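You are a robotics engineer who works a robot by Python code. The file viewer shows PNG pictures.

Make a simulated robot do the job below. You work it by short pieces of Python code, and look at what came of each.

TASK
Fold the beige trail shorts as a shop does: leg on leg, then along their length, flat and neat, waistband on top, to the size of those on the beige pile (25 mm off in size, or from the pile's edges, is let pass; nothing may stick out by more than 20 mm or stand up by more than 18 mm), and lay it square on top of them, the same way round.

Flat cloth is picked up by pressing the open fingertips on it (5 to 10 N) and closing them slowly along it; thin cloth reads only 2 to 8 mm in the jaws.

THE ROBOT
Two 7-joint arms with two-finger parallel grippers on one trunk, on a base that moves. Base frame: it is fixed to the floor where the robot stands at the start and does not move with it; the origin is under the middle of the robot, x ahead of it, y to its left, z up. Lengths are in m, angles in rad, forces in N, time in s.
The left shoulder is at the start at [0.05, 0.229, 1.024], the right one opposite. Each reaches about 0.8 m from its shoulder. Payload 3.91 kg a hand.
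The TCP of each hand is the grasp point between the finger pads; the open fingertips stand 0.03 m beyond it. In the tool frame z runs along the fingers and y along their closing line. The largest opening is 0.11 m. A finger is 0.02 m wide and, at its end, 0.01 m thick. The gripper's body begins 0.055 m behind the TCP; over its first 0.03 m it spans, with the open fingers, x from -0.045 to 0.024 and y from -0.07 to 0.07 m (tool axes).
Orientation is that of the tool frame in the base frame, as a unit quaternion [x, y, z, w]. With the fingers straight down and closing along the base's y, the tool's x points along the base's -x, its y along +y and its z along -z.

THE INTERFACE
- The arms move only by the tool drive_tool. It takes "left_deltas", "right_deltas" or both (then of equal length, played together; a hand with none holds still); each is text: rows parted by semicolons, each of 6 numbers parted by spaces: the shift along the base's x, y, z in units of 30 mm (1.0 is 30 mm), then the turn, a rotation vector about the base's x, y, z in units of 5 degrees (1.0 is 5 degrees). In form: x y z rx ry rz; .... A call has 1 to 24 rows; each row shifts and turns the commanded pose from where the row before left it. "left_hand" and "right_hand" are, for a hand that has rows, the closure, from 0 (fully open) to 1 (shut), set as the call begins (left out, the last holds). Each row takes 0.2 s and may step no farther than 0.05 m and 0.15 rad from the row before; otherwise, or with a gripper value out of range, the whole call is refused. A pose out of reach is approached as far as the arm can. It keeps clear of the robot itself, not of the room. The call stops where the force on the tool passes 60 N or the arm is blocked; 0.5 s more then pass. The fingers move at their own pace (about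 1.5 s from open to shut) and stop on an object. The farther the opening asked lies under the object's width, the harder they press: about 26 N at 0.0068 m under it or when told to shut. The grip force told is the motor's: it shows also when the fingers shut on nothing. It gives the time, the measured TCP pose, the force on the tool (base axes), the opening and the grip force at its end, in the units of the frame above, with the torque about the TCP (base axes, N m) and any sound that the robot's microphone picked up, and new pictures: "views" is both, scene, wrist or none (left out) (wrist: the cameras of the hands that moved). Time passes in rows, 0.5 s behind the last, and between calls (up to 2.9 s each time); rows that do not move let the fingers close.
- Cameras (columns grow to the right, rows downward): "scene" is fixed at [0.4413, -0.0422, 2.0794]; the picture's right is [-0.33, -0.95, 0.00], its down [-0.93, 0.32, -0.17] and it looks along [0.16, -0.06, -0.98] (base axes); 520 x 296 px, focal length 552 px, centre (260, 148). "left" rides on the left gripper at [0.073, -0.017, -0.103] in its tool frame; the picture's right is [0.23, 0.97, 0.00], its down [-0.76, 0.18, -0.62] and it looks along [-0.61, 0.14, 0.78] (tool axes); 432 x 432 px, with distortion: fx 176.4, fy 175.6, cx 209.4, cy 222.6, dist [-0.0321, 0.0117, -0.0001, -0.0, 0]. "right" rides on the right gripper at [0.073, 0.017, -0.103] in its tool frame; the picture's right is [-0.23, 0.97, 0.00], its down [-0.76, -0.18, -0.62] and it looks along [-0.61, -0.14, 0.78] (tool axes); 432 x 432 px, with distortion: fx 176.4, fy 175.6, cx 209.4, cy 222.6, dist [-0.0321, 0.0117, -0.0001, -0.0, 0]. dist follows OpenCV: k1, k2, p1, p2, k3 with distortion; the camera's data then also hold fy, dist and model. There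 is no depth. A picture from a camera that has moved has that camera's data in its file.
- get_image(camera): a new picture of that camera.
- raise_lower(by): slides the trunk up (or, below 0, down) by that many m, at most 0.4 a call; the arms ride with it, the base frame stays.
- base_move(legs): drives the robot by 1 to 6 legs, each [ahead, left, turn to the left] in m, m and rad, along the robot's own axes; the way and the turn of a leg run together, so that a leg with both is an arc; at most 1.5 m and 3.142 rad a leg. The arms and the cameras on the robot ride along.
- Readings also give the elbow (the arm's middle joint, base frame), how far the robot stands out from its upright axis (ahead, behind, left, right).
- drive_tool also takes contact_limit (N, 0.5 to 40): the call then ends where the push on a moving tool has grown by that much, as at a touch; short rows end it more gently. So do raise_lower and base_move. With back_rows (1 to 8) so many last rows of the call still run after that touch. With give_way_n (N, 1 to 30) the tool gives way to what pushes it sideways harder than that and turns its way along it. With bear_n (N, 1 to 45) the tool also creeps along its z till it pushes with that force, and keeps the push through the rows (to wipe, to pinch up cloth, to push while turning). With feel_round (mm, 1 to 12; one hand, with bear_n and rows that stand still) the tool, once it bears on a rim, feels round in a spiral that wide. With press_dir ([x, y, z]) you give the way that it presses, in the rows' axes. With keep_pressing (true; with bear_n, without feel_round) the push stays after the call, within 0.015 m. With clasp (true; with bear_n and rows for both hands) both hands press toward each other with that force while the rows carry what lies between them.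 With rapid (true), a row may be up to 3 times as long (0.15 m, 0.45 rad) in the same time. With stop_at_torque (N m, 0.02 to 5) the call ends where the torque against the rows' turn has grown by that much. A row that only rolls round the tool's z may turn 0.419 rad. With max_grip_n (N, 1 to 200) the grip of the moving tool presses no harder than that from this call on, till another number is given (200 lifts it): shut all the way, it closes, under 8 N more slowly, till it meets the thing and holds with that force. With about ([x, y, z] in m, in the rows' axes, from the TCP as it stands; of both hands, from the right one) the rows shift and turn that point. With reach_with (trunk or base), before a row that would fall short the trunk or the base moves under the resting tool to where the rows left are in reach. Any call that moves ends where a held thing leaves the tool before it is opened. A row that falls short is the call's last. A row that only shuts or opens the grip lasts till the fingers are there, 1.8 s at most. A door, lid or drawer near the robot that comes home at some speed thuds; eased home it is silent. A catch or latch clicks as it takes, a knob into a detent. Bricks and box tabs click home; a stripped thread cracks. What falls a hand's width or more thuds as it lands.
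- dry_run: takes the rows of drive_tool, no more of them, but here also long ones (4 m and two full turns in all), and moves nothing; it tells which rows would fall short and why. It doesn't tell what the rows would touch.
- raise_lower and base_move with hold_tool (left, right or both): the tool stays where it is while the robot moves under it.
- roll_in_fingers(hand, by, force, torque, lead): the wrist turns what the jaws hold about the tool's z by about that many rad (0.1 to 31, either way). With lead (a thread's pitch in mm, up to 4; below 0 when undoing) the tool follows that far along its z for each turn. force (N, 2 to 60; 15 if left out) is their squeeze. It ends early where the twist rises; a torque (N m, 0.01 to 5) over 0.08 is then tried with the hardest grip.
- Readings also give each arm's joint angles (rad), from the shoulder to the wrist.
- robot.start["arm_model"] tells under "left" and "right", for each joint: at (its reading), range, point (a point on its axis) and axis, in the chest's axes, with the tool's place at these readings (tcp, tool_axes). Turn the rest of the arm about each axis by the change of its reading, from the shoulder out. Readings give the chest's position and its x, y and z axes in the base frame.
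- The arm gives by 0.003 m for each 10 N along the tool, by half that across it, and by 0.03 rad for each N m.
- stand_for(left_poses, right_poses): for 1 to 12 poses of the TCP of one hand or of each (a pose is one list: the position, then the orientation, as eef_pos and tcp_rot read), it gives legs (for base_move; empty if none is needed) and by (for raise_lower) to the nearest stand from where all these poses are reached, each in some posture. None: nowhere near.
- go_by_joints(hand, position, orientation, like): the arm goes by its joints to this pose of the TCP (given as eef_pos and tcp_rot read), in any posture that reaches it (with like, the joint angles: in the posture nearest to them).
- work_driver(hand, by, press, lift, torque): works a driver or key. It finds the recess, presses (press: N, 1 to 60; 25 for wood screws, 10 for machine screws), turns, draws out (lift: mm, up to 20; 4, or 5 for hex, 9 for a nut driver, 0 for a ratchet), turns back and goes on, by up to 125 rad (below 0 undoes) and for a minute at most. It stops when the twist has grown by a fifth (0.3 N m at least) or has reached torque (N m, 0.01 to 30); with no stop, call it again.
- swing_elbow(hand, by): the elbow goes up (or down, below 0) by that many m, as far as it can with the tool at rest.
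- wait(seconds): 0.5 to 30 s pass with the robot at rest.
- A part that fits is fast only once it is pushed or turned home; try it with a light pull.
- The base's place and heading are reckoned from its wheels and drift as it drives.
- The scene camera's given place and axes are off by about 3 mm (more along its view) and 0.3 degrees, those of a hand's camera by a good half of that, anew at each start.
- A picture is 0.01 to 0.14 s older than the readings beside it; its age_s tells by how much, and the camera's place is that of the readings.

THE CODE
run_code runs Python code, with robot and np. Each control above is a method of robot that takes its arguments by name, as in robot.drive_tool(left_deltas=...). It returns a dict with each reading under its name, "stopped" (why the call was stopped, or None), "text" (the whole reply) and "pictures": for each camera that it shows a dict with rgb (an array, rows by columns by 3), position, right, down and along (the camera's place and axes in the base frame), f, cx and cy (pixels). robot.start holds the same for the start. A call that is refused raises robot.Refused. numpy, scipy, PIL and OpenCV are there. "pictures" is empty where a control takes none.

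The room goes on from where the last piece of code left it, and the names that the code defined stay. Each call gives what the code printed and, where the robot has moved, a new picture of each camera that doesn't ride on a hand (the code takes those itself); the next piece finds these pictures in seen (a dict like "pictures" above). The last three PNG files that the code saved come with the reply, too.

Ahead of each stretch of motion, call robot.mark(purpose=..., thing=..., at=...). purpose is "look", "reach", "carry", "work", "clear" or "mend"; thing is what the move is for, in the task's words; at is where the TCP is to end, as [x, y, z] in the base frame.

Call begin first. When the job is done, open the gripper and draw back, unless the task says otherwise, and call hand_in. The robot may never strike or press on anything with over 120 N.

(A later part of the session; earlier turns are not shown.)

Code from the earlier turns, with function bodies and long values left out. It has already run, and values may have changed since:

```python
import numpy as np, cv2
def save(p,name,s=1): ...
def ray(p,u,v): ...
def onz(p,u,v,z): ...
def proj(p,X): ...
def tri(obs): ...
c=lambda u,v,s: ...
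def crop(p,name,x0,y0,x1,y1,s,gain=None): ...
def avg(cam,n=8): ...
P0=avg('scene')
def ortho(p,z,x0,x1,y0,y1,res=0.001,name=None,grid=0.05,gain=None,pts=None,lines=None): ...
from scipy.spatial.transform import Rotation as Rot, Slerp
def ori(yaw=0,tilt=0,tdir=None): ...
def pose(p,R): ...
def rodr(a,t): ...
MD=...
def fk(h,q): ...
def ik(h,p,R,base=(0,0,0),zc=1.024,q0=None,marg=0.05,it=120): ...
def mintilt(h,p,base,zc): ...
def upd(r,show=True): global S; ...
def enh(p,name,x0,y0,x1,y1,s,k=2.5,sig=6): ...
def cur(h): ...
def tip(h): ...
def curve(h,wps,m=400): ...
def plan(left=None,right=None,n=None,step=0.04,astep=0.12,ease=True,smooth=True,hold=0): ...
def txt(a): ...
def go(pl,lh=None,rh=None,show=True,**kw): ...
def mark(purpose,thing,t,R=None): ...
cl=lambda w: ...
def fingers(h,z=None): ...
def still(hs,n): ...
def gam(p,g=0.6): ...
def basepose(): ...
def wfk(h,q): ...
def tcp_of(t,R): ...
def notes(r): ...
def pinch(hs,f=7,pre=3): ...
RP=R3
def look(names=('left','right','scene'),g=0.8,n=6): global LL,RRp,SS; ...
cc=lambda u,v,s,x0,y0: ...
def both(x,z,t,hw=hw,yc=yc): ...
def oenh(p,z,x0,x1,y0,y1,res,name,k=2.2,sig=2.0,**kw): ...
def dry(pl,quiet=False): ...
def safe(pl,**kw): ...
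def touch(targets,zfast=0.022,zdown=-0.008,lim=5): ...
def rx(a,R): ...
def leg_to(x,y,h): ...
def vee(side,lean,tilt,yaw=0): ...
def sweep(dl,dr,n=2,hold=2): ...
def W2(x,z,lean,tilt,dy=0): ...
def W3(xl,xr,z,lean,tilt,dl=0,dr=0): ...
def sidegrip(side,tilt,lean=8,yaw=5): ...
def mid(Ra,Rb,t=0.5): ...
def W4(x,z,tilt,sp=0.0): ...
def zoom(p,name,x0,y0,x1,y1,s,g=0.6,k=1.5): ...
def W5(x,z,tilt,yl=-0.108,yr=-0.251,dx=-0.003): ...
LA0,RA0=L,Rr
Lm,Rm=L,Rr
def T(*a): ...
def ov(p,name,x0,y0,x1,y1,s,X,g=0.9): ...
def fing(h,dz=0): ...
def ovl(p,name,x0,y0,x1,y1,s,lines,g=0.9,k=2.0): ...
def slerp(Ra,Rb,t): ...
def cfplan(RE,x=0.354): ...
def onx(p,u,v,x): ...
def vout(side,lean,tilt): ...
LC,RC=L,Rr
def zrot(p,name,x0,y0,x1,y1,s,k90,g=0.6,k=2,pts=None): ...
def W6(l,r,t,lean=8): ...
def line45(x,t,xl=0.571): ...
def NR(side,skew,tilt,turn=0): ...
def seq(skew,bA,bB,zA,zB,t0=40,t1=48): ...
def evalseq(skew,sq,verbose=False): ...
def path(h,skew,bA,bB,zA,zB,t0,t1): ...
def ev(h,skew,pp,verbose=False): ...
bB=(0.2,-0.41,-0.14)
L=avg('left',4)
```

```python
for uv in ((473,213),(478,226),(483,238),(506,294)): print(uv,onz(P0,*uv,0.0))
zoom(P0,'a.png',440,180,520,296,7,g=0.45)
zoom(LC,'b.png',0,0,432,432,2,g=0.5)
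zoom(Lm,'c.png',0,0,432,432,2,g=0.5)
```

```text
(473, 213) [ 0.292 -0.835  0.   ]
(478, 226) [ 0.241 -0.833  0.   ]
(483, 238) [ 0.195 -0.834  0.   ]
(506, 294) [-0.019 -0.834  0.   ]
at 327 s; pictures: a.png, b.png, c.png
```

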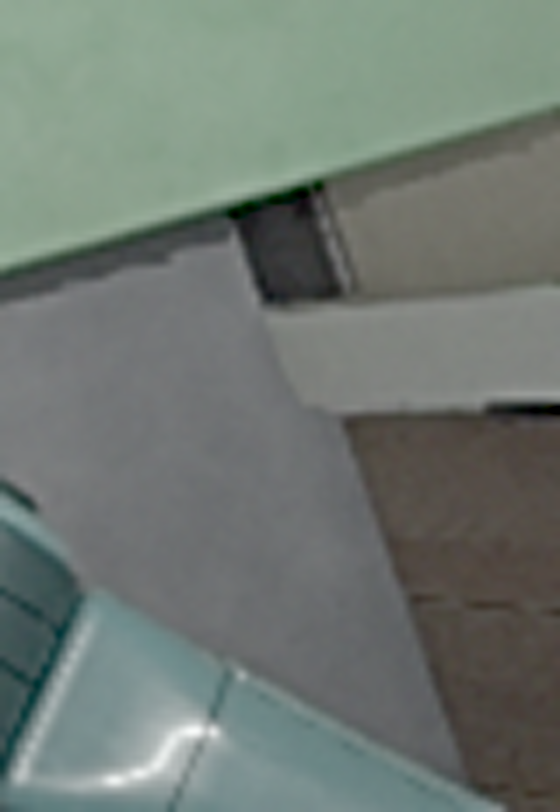

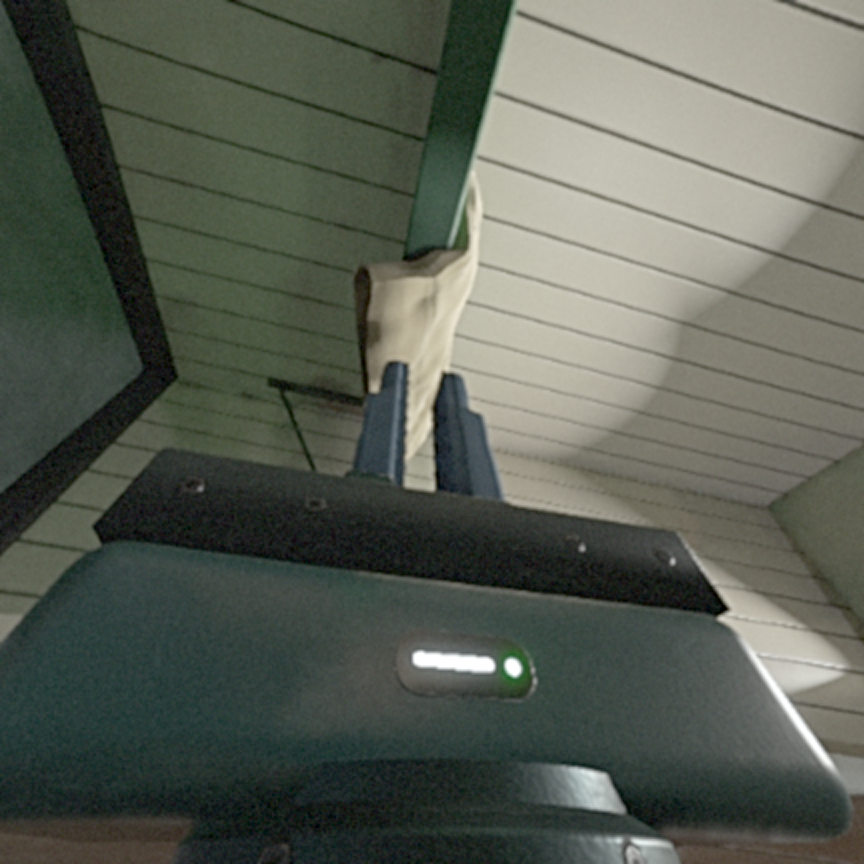

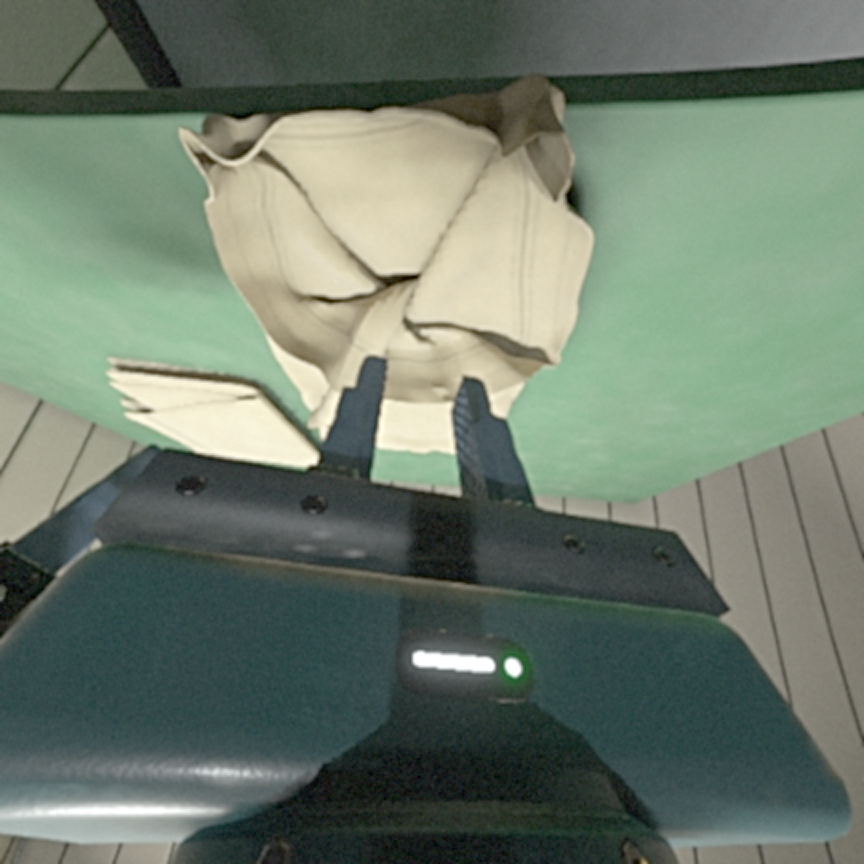

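```python
SL,SR=28,15
mark('reach','beige trail shorts',[0.275,-0.125,0.775],NR('left',SL,100))
r=upd(robot.base_move(legs=[leg_to(-0.205,-0.275,0.0)]));notes(r)
P=avg('scene',16);F1=P
oenh(P,0.812,0.28,0.68,-0.42,0.0,0.0004,'a.png')
RL_,RR_=NR('left',SL,100),NR('right',SR,100)
tl,tr=tip('left'),tip('right');print(tl,tr)
pl=plan(left=[([0.295,-0.15,0.86],slerp(cur('left')[1],RL_,0.5)),([0.272,-0.13,0.78],RL_)],right=[([0.295,-0.297,0.86],slerp(cur('right')[1],RR_,0.5)),([0.27,-0.29,0.78],RR_)],step=0.03,astep=0.13)
dry(pl)
```

```text
t 329.2 stop None base [-0.2113, -0.2707, 0.003] chest z 1.0388
  left [0.341, -0.1622, 0.9131] [0.701, 0.708, -0.087, 0.011] F [0.2, -0.6, 0.0] w 0.0281 g 0.1 elb [0.134, 0.0529, 1.045] q [1.58, 0.365, -1.368, 1.133, 1.667, -1.738, -0.77]
  right [0.3441, -0.2937, 0.9135] [-0.702, 0.707, 0.086, 0.008] F [-0.4, -0.4, 0.3] w 0.0277 g 0.0 elb [0.1471, -0.5221, 1.0589] q [1.628, 0.141, -1.445, 0.955, 1.712, -1.688, -0.723]
[ 0.338 -0.166  0.884] [ 0.341 -0.29   0.884]
rows 16 every row is in reach
at 329 s; pictures: scene, a.png
```

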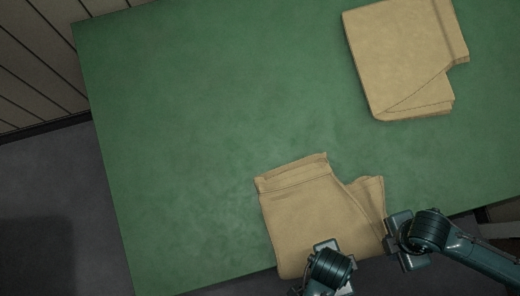

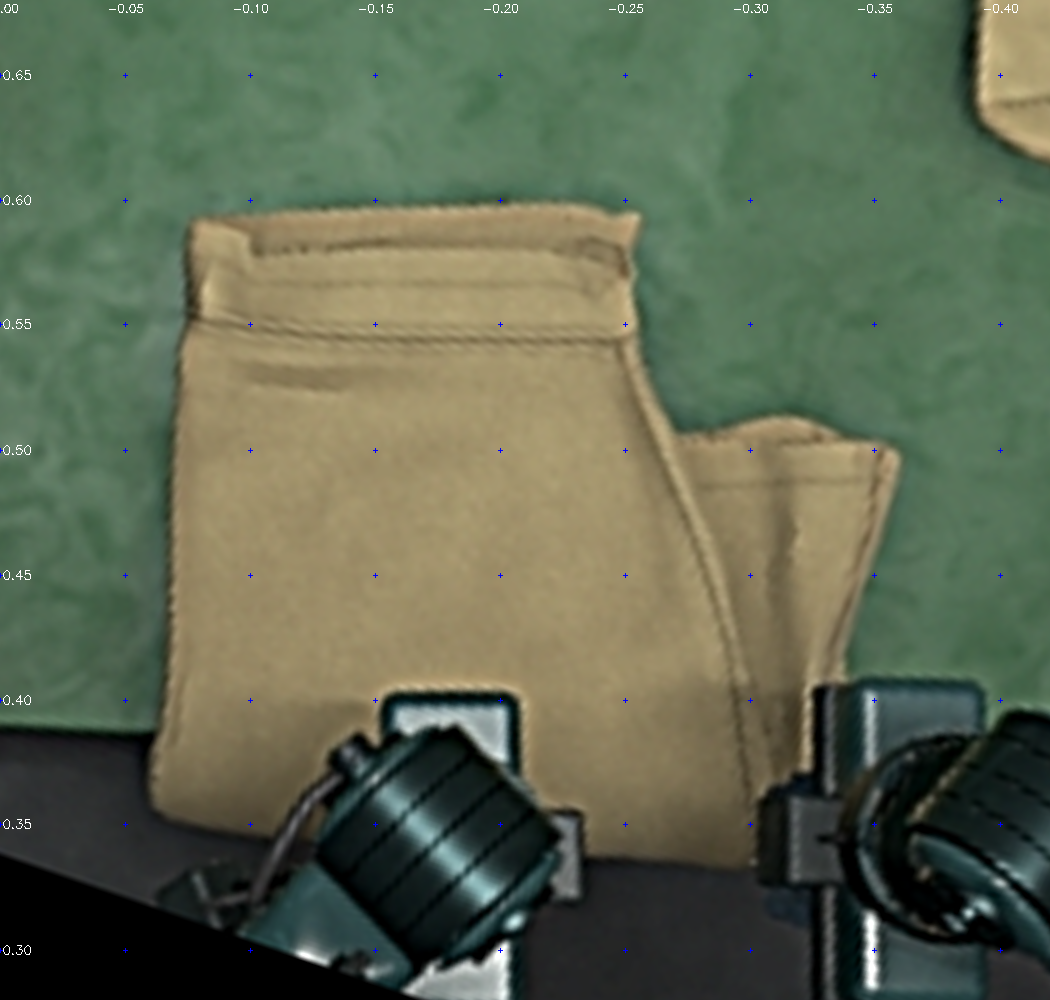

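```python
r=safe(pl,lh=cl(0.1),rh=cl(0.1))
P=avg('scene',16);F1=P
oenh(P,0.812,0.28,0.68,-0.42,0.0,0.0004,'a.png')
L=avg('left',8);Rr=avg('right',8);LD,RD_=L,Rr
X=[[0.345,y,z] for y in (-0.055,-0.30) for z in (0.76,0.78,0.80,0.82)]
zrot(L,'b.png',110,20,330,250,5,0,pts=X)
zrot(Rr,'c.png',110,60,330,270,5,0,pts=X,g=0.7)
```

```text
t 334.2 stop None base [-0.2133, -0.2697, -0.001] chest z 1.0383
  left [0.2467, -0.1438, 0.7754] [0.309, 0.574, 0.634, 0.415] F [-6.2, 0.2, 0.6] w 0.1004 g 0.1 elb [0.0451, 0.0541, 0.828] q [0.787, 0.37, -1.676, 1.726, -0.866, -2.009, 0.262]
  right [0.2425, -0.2972, 0.7753] [-0.522, 0.38, -0.478, 0.596] F [-4.7, 2.0, 0.9] w 0.0997 g 0.0 elb [0.0992, -0.598, 0.904] q [1.136, 0.382, -2.152, 1.845, -0.857, -1.606, 0.48]
at 334 s; pictures: scene, a.png, b.png, c.png
```

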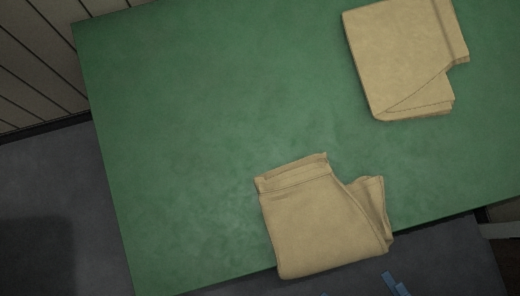

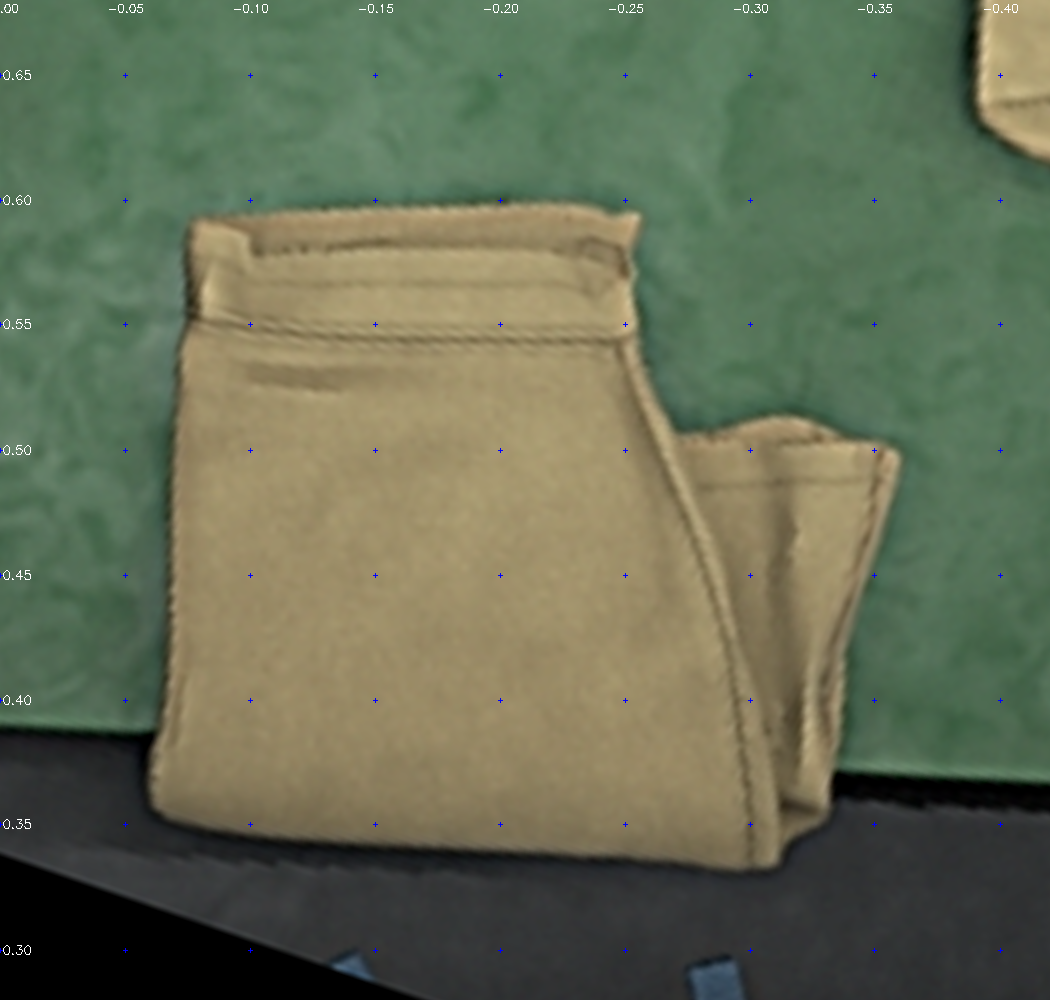

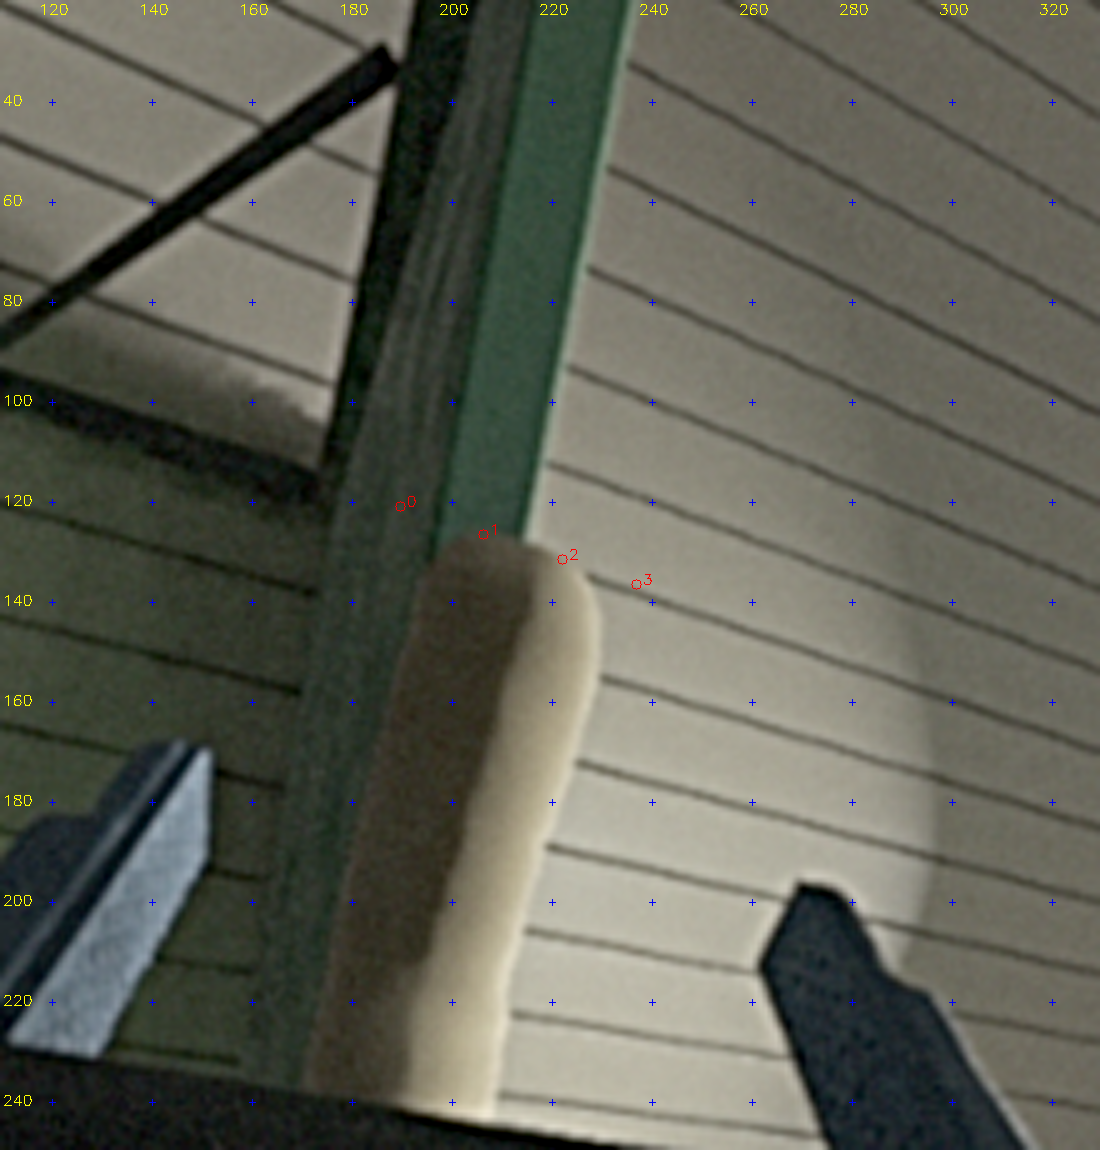

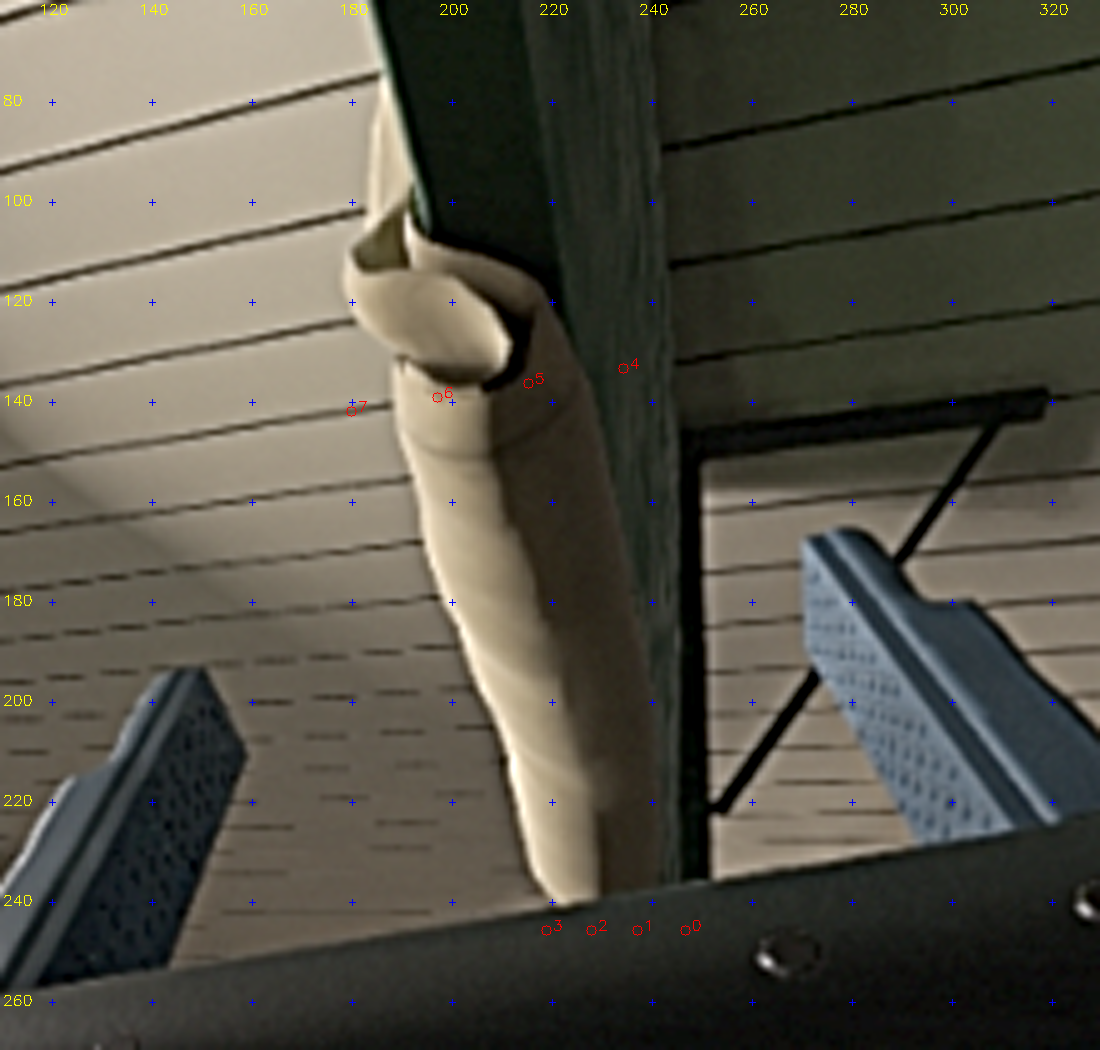

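```python
TL,TR=NR('left',SL,101),NR('right',SR,101)
CL=np.array([0.359,-0.085,0.799]);CR=np.array([0.352,-0.268,0.799])
pl=plan(left=[([0.318,-0.106,0.79],TL),(CL,TL)],right=[([0.312,-0.279,0.79],TR),(CR,TR)],step=0.016)
mark('reach','beige trail shorts',CL,TL)
r=safe(pl)
L=avg('left',4);Rr=avg('right',4)
zrot(L,'a.png',110,90,320,270,5,0)
zrot(Rr,'b.png',110,90,320,270,5,0,g=0.7)
P=avg('scene',8)
oenh(P,0.81,0.28,0.5,-0.38,-0.02,0.00035,'c.png',lines=fingers('left')+fingers('right'))
```

```text
t 336.2 stop None base [-0.2133, -0.2697, -0.001] chest z 1.0391
  left [0.3328, -0.0987, 0.7941] [0.307, 0.564, 0.64, 0.422] F [-6.6, 0.2, 0.7] w 0.1004 g 0.0 elb [0.028, 0.0721, 0.8219] q [0.705, 0.431, -1.344, 1.585, -0.946, -1.639, 0.23]
  right [0.3237, -0.2757, 0.7935] [-0.517, 0.374, -0.482, 0.6] F [-4.8, 2.1, 0.9] w 0.0997 g 0.0 elb [0.1139, -0.576, 0.921] q [1.199, 0.311, -2.061, 1.616, -0.773, -1.408, 0.555]
at 336 s; pictures: scene, a.png, b.png, c.png
```

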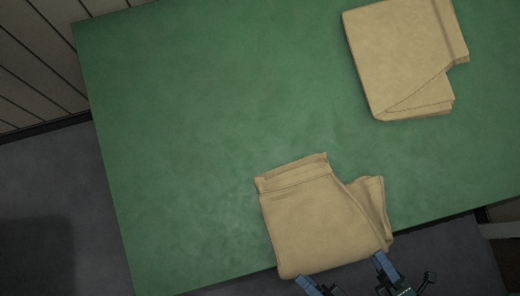

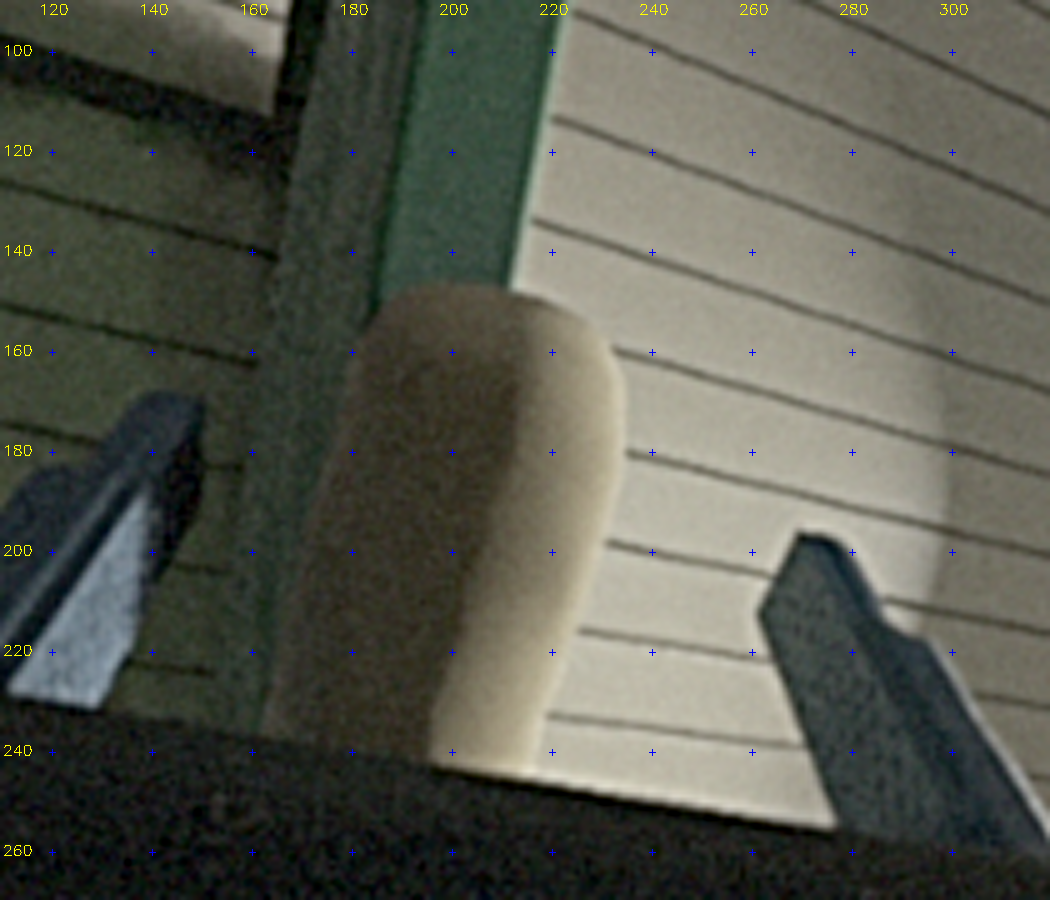

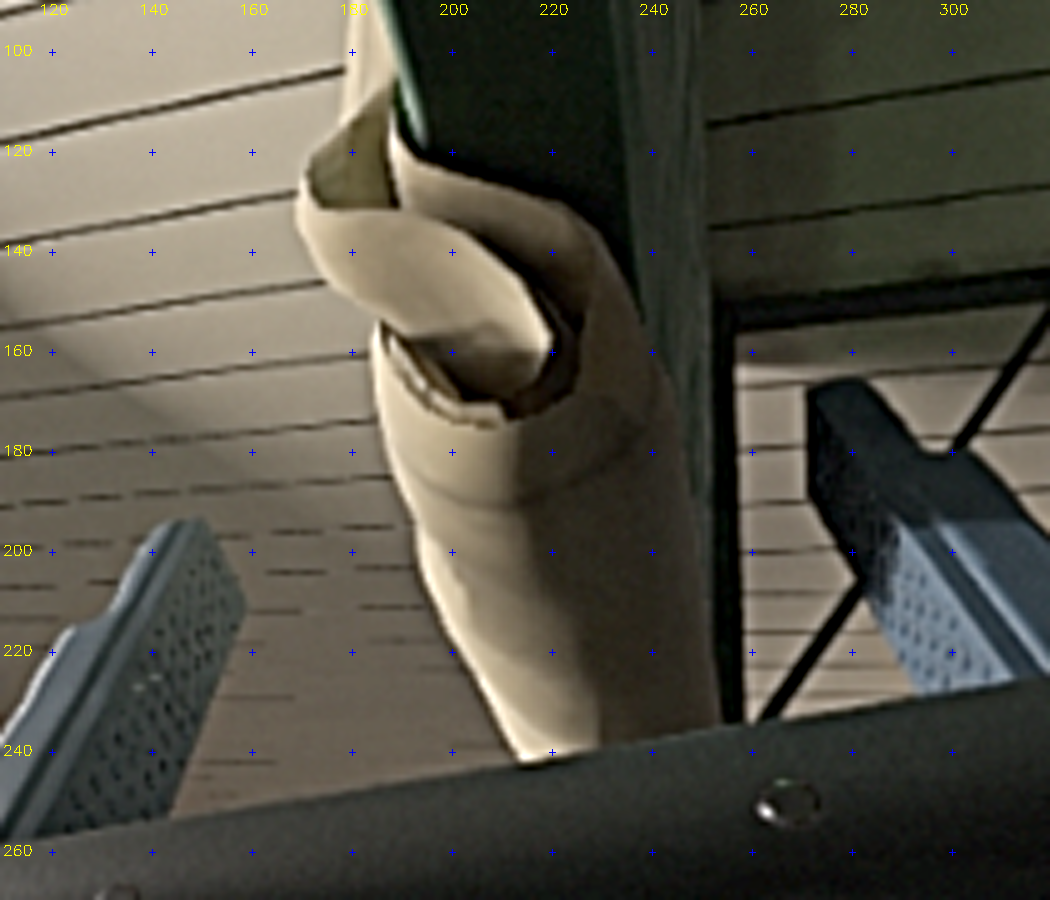

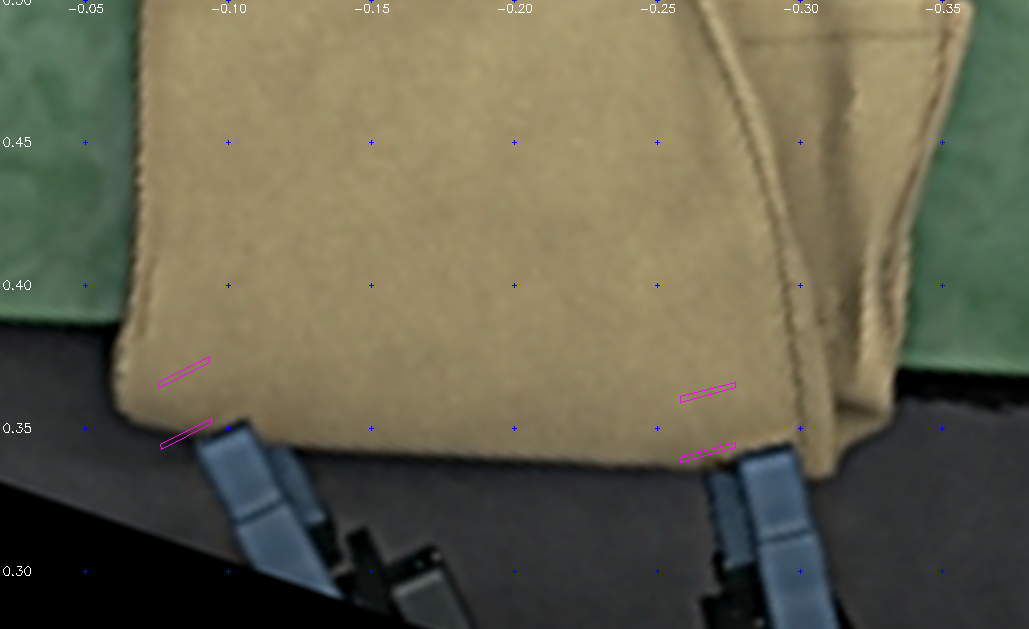

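```python
pl=plan(left=[(CL+[0.0,0,0.009],NR('left',SL,98))],right=[(CR+[-0.002,0,0.009],NR('right',SR,98))],n=4,ease=False)
r=safe(pl,lh=cl(0.026),rh=cl(0.026))
L=avg('left',4);Rr=avg('right',4)
zrot(L,'a.png',140,110,290,260,6,0)
zrot(Rr,'b.png',140,100,290,260,6,0,g=0.7)
P=avg('scene',8)
oenh(P,0.812,0.28,0.65,-0.38,-0.02,0.0004,'c.png')
```

```text
t 337.5 stop None base [-0.2133, -0.2697, -0.001] chest z 1.0391
  left [0.3328, -0.0993, 0.8039] [0.319, 0.581, 0.629, 0.406] F [-6.4, 0.1, 0.1] w 0.0259 g 0.0 elb [0.0289, 0.0749, 0.8239] q [0.712, 0.44, -1.316, 1.644, -0.885, -1.644, 0.162]
  right [0.3213, -0.2759, 0.8039] [-0.53, 0.391, -0.467, 0.591] F [-4.9, 2.1, 0.5] w 0.0259 g 0.8 elb [0.1168, -0.5821, 0.9329] q [1.239, 0.333, -2.053, 1.689, -0.698, -1.395, 0.524]
at 337 s; pictures: scene, a.png, b.png, c.png
```

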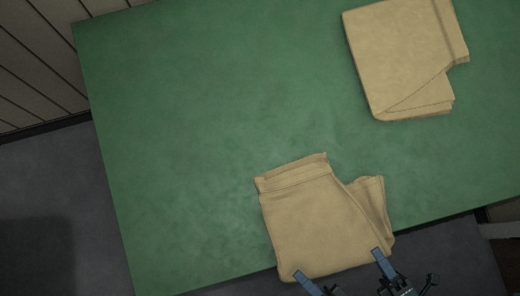

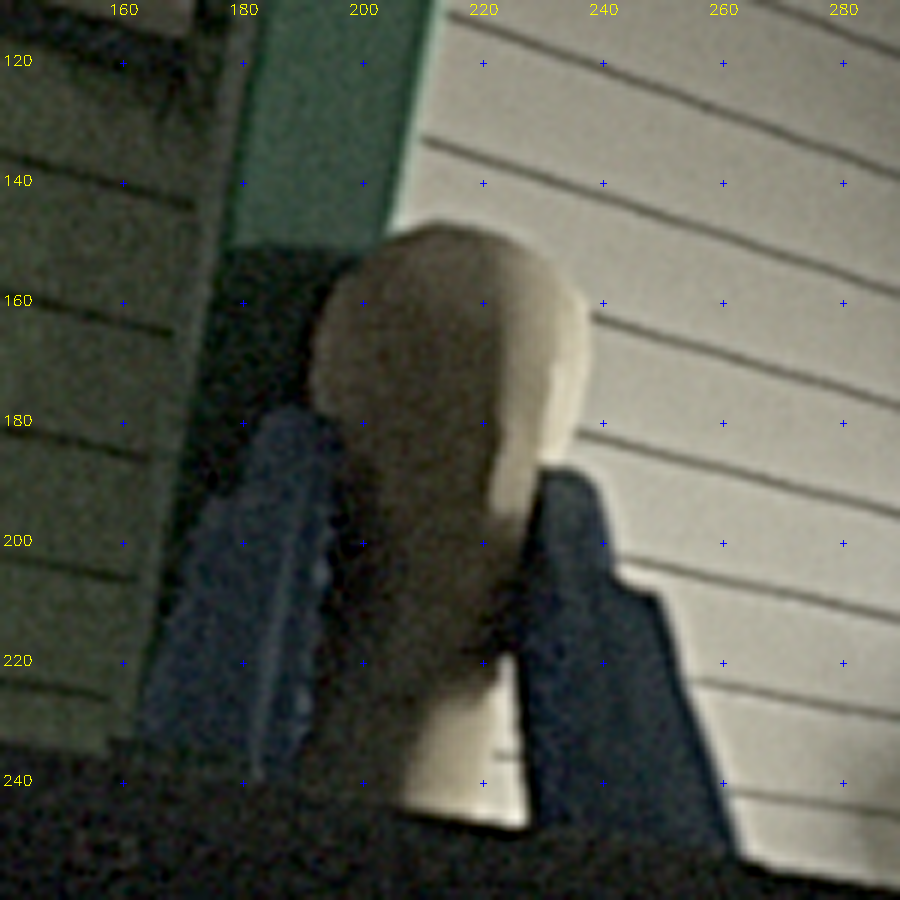

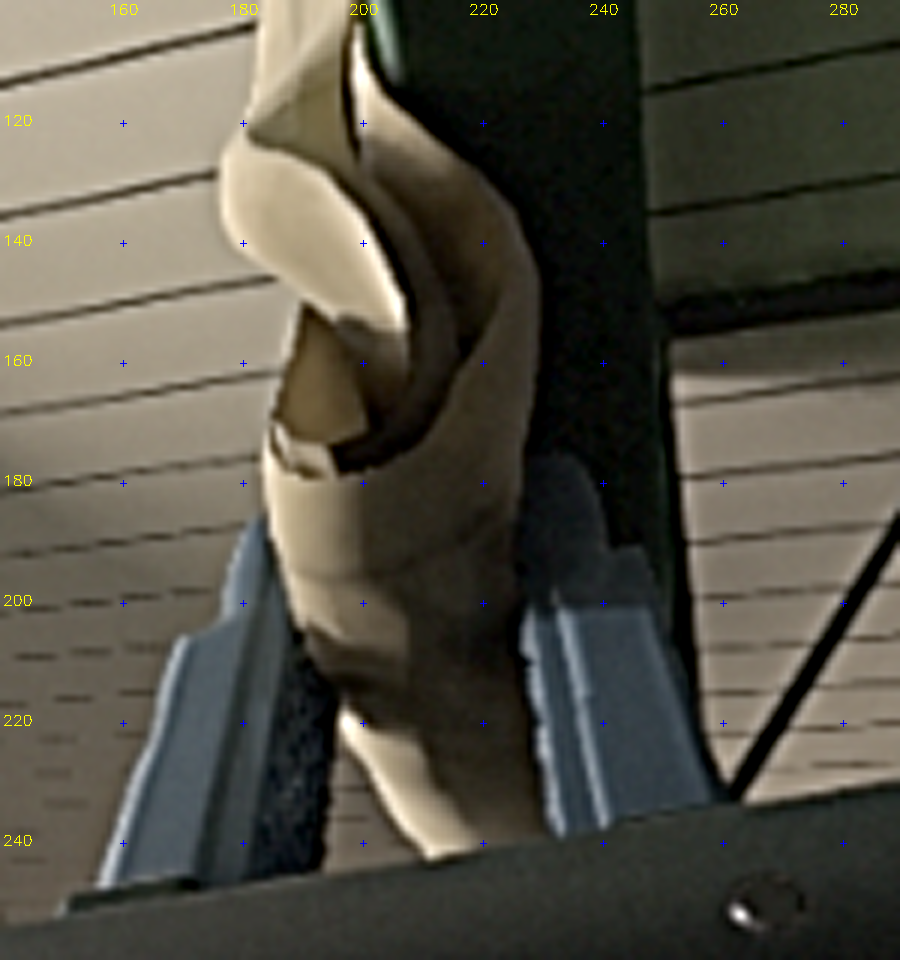

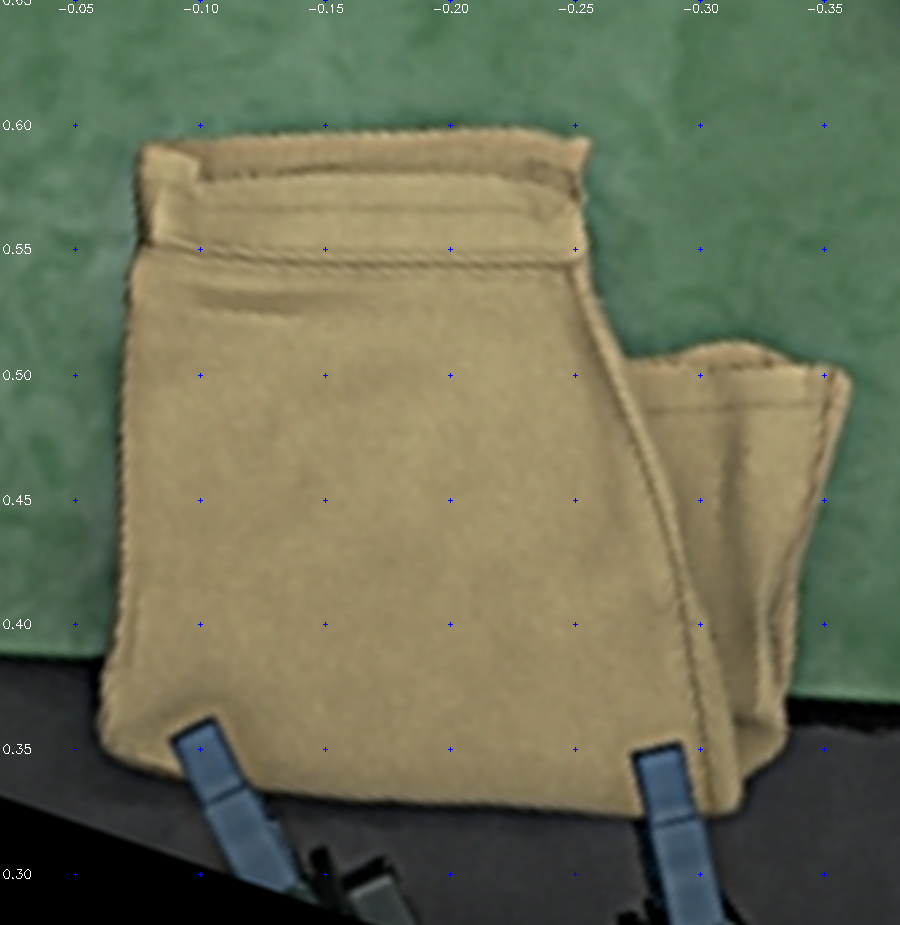

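```python
r=go(still(['left','right'],1),lh=1.0,rh=1.0);notes(r)
L=avg('left',4);Rr=avg('right',4)
zrot(L,'a.png',140,110,290,260,6,0)
zrot(Rr,'b.png',140,100,290,260,6,0,g=0.7)
P=avg('scene',16);F2=P
oenh(P,0.812,0.28,0.65,-0.38,-0.02,0.0004,'c.png')
print(tip('left'),tip('right'))
```

```text
t 338.4 stop None base [-0.2133, -0.2697, -0.001] chest z 1.0391
  left [0.3323, -0.0995, 0.8045] [0.319, 0.582, 0.629, 0.406] F [-6.6, -0.3, 0.1] w 0.0086 g 22.5 elb [0.0289, 0.0749, 0.8239] q [0.712, 0.442, -1.316, 1.648, -0.885, -1.646, 0.159]
  right [0.3211, -0.2757, 0.8038] [-0.53, 0.391, -0.467, 0.591] F [-5.0, 2.5, 0.7] w 0.0083 g 26.2 elb [0.1168, -0.5821, 0.9329] q [1.239, 0.332, -2.053, 1.689, -0.698, -1.395, 0.524]
[ 0.358 -0.085  0.808] [ 0.35  -0.268  0.808]
at 339 s; pictures: scene, a.png, b.png, c.png
```

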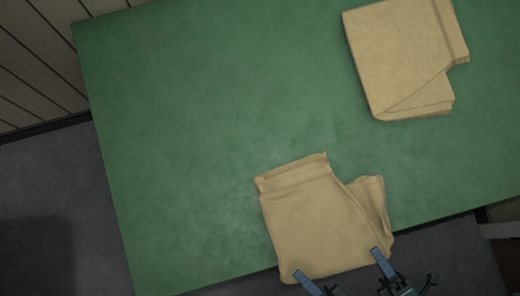

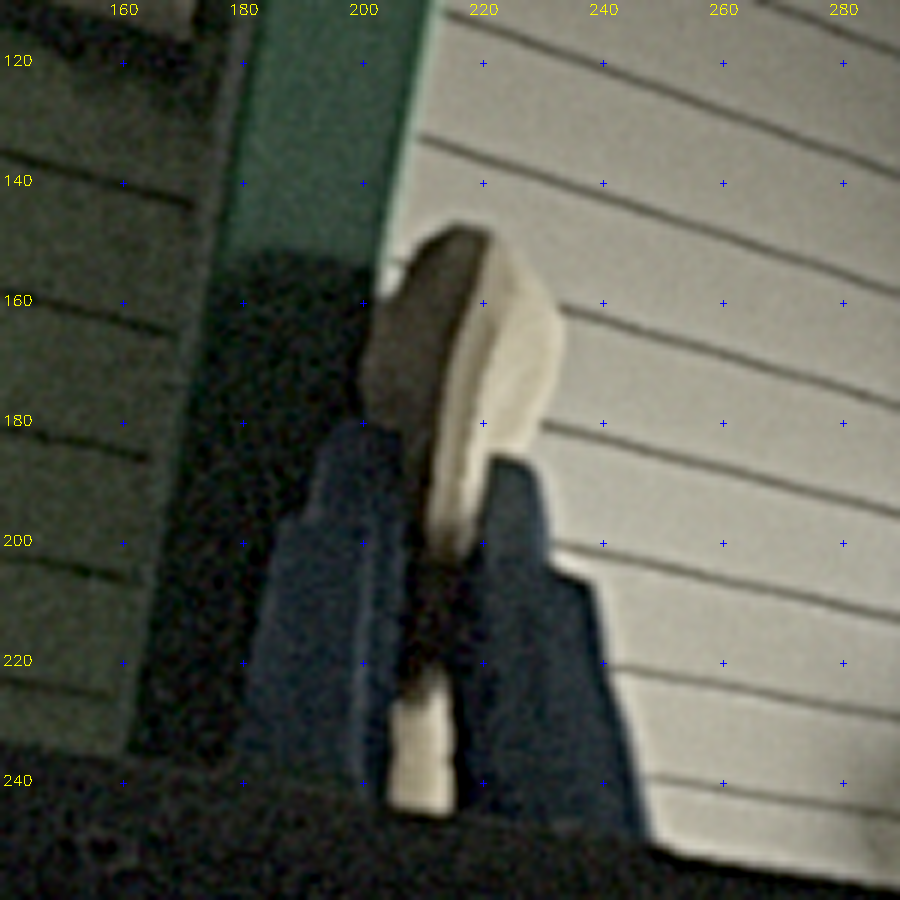

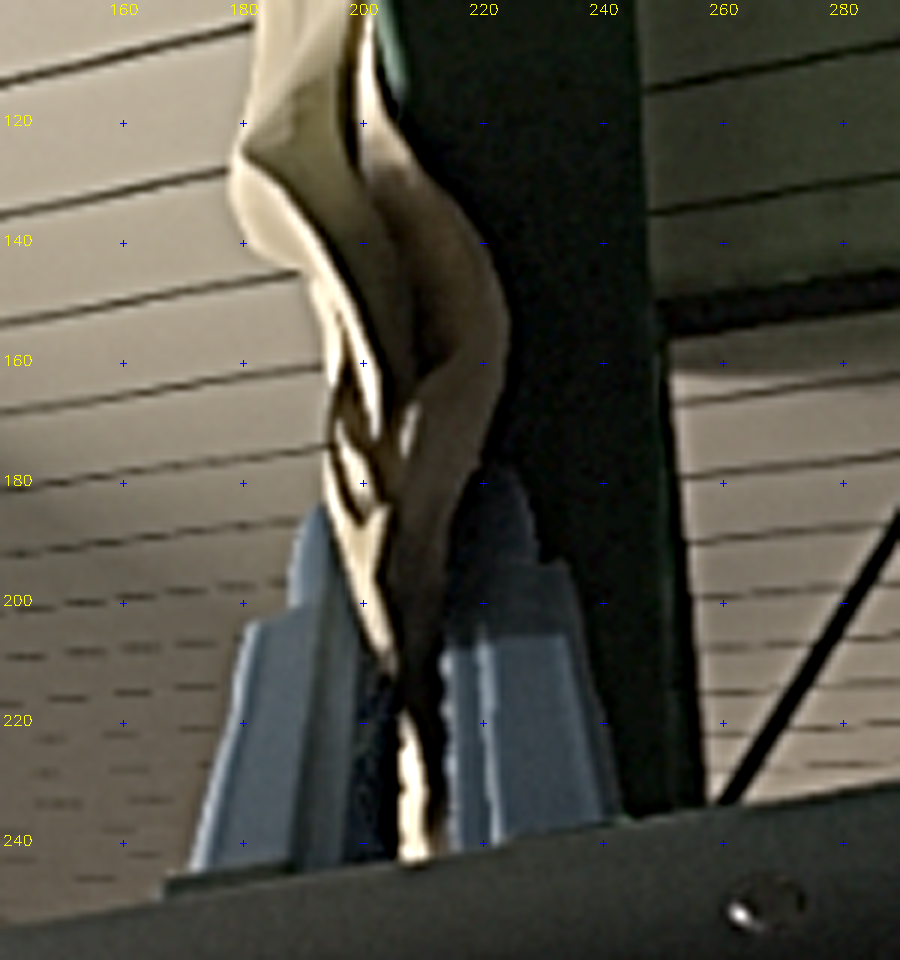

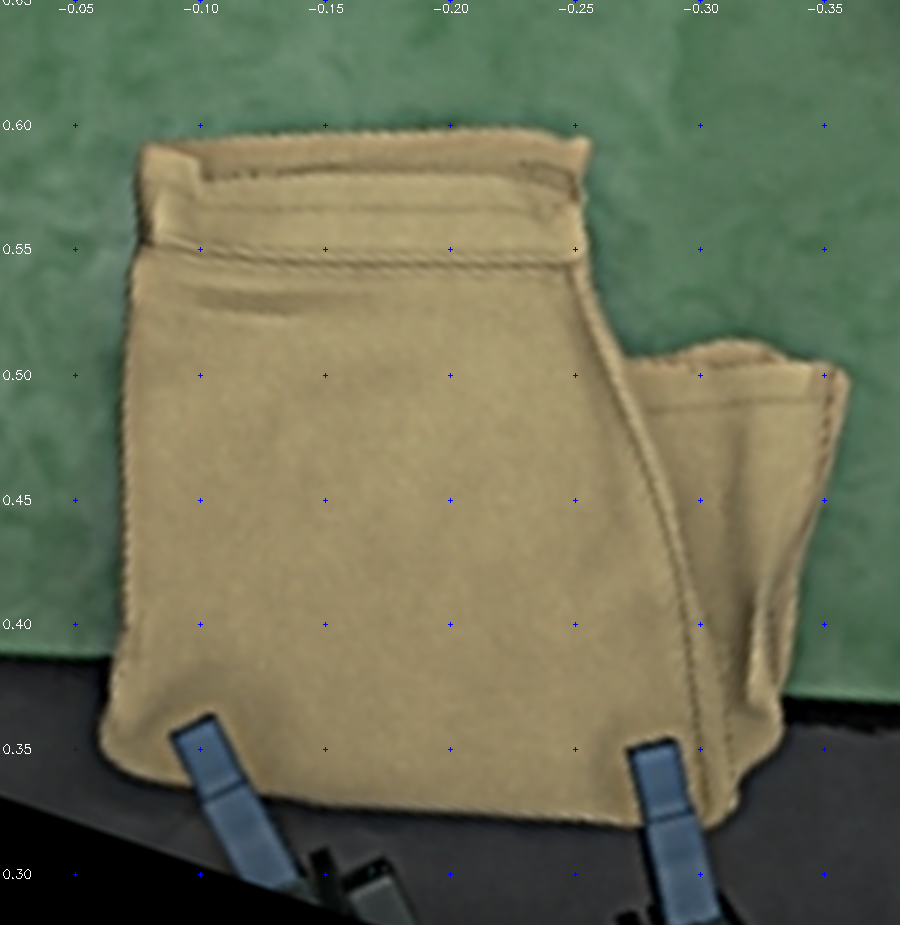

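```python
OUT=np.array([(0.342,-0.067),(0.36,-0.06),(0.40,-0.068),(0.50,-0.07),(0.55,-0.075),(0.592,-0.077),(0.598,-0.22),(0.594,-0.256),(0.55,-0.255),(0.507,-0.272),(0.513,-0.315),(0.50,-0.36),(0.40,-0.338),(0.35,-0.332),(0.32,-0.31),(0.318,-0.28),(0.335,-0.10),(0.342,-0.067)])
G=np.array([(0.361,-0.098),(0.353,-0.281)])
def xf(pts,turn,gl):
    a=np.radians(turn);M=np.array([[np.cos(a),-np.sin(a)],[np.sin(a),np.cos(a)]])
    return (pts-G[0])@M.T+gl
turn,gl=-89.5,np.array([0.868,-0.432])
O=xf(OUT,turn,gl);print(xf(G,turn,gl))
oenh(F2,0.825,0.55,0.95,-0.74,-0.34,0.0004,'a.png',lines=[O],pts=xf(G,turn,gl))
oenh(RP,0.825,0.55,0.95,-0.74,-0.34,0.0004,'b.png',lines=[O+[-0.003,0.01]])
oenh(P0,0.825,0.55,0.95,-0.74,-0.34,0.0004,'c.png')
```

```text
[[ 0.868 -0.432]
 [ 0.685 -0.426]]
at 339 s; pictures: a.png, b.png, c.png
```

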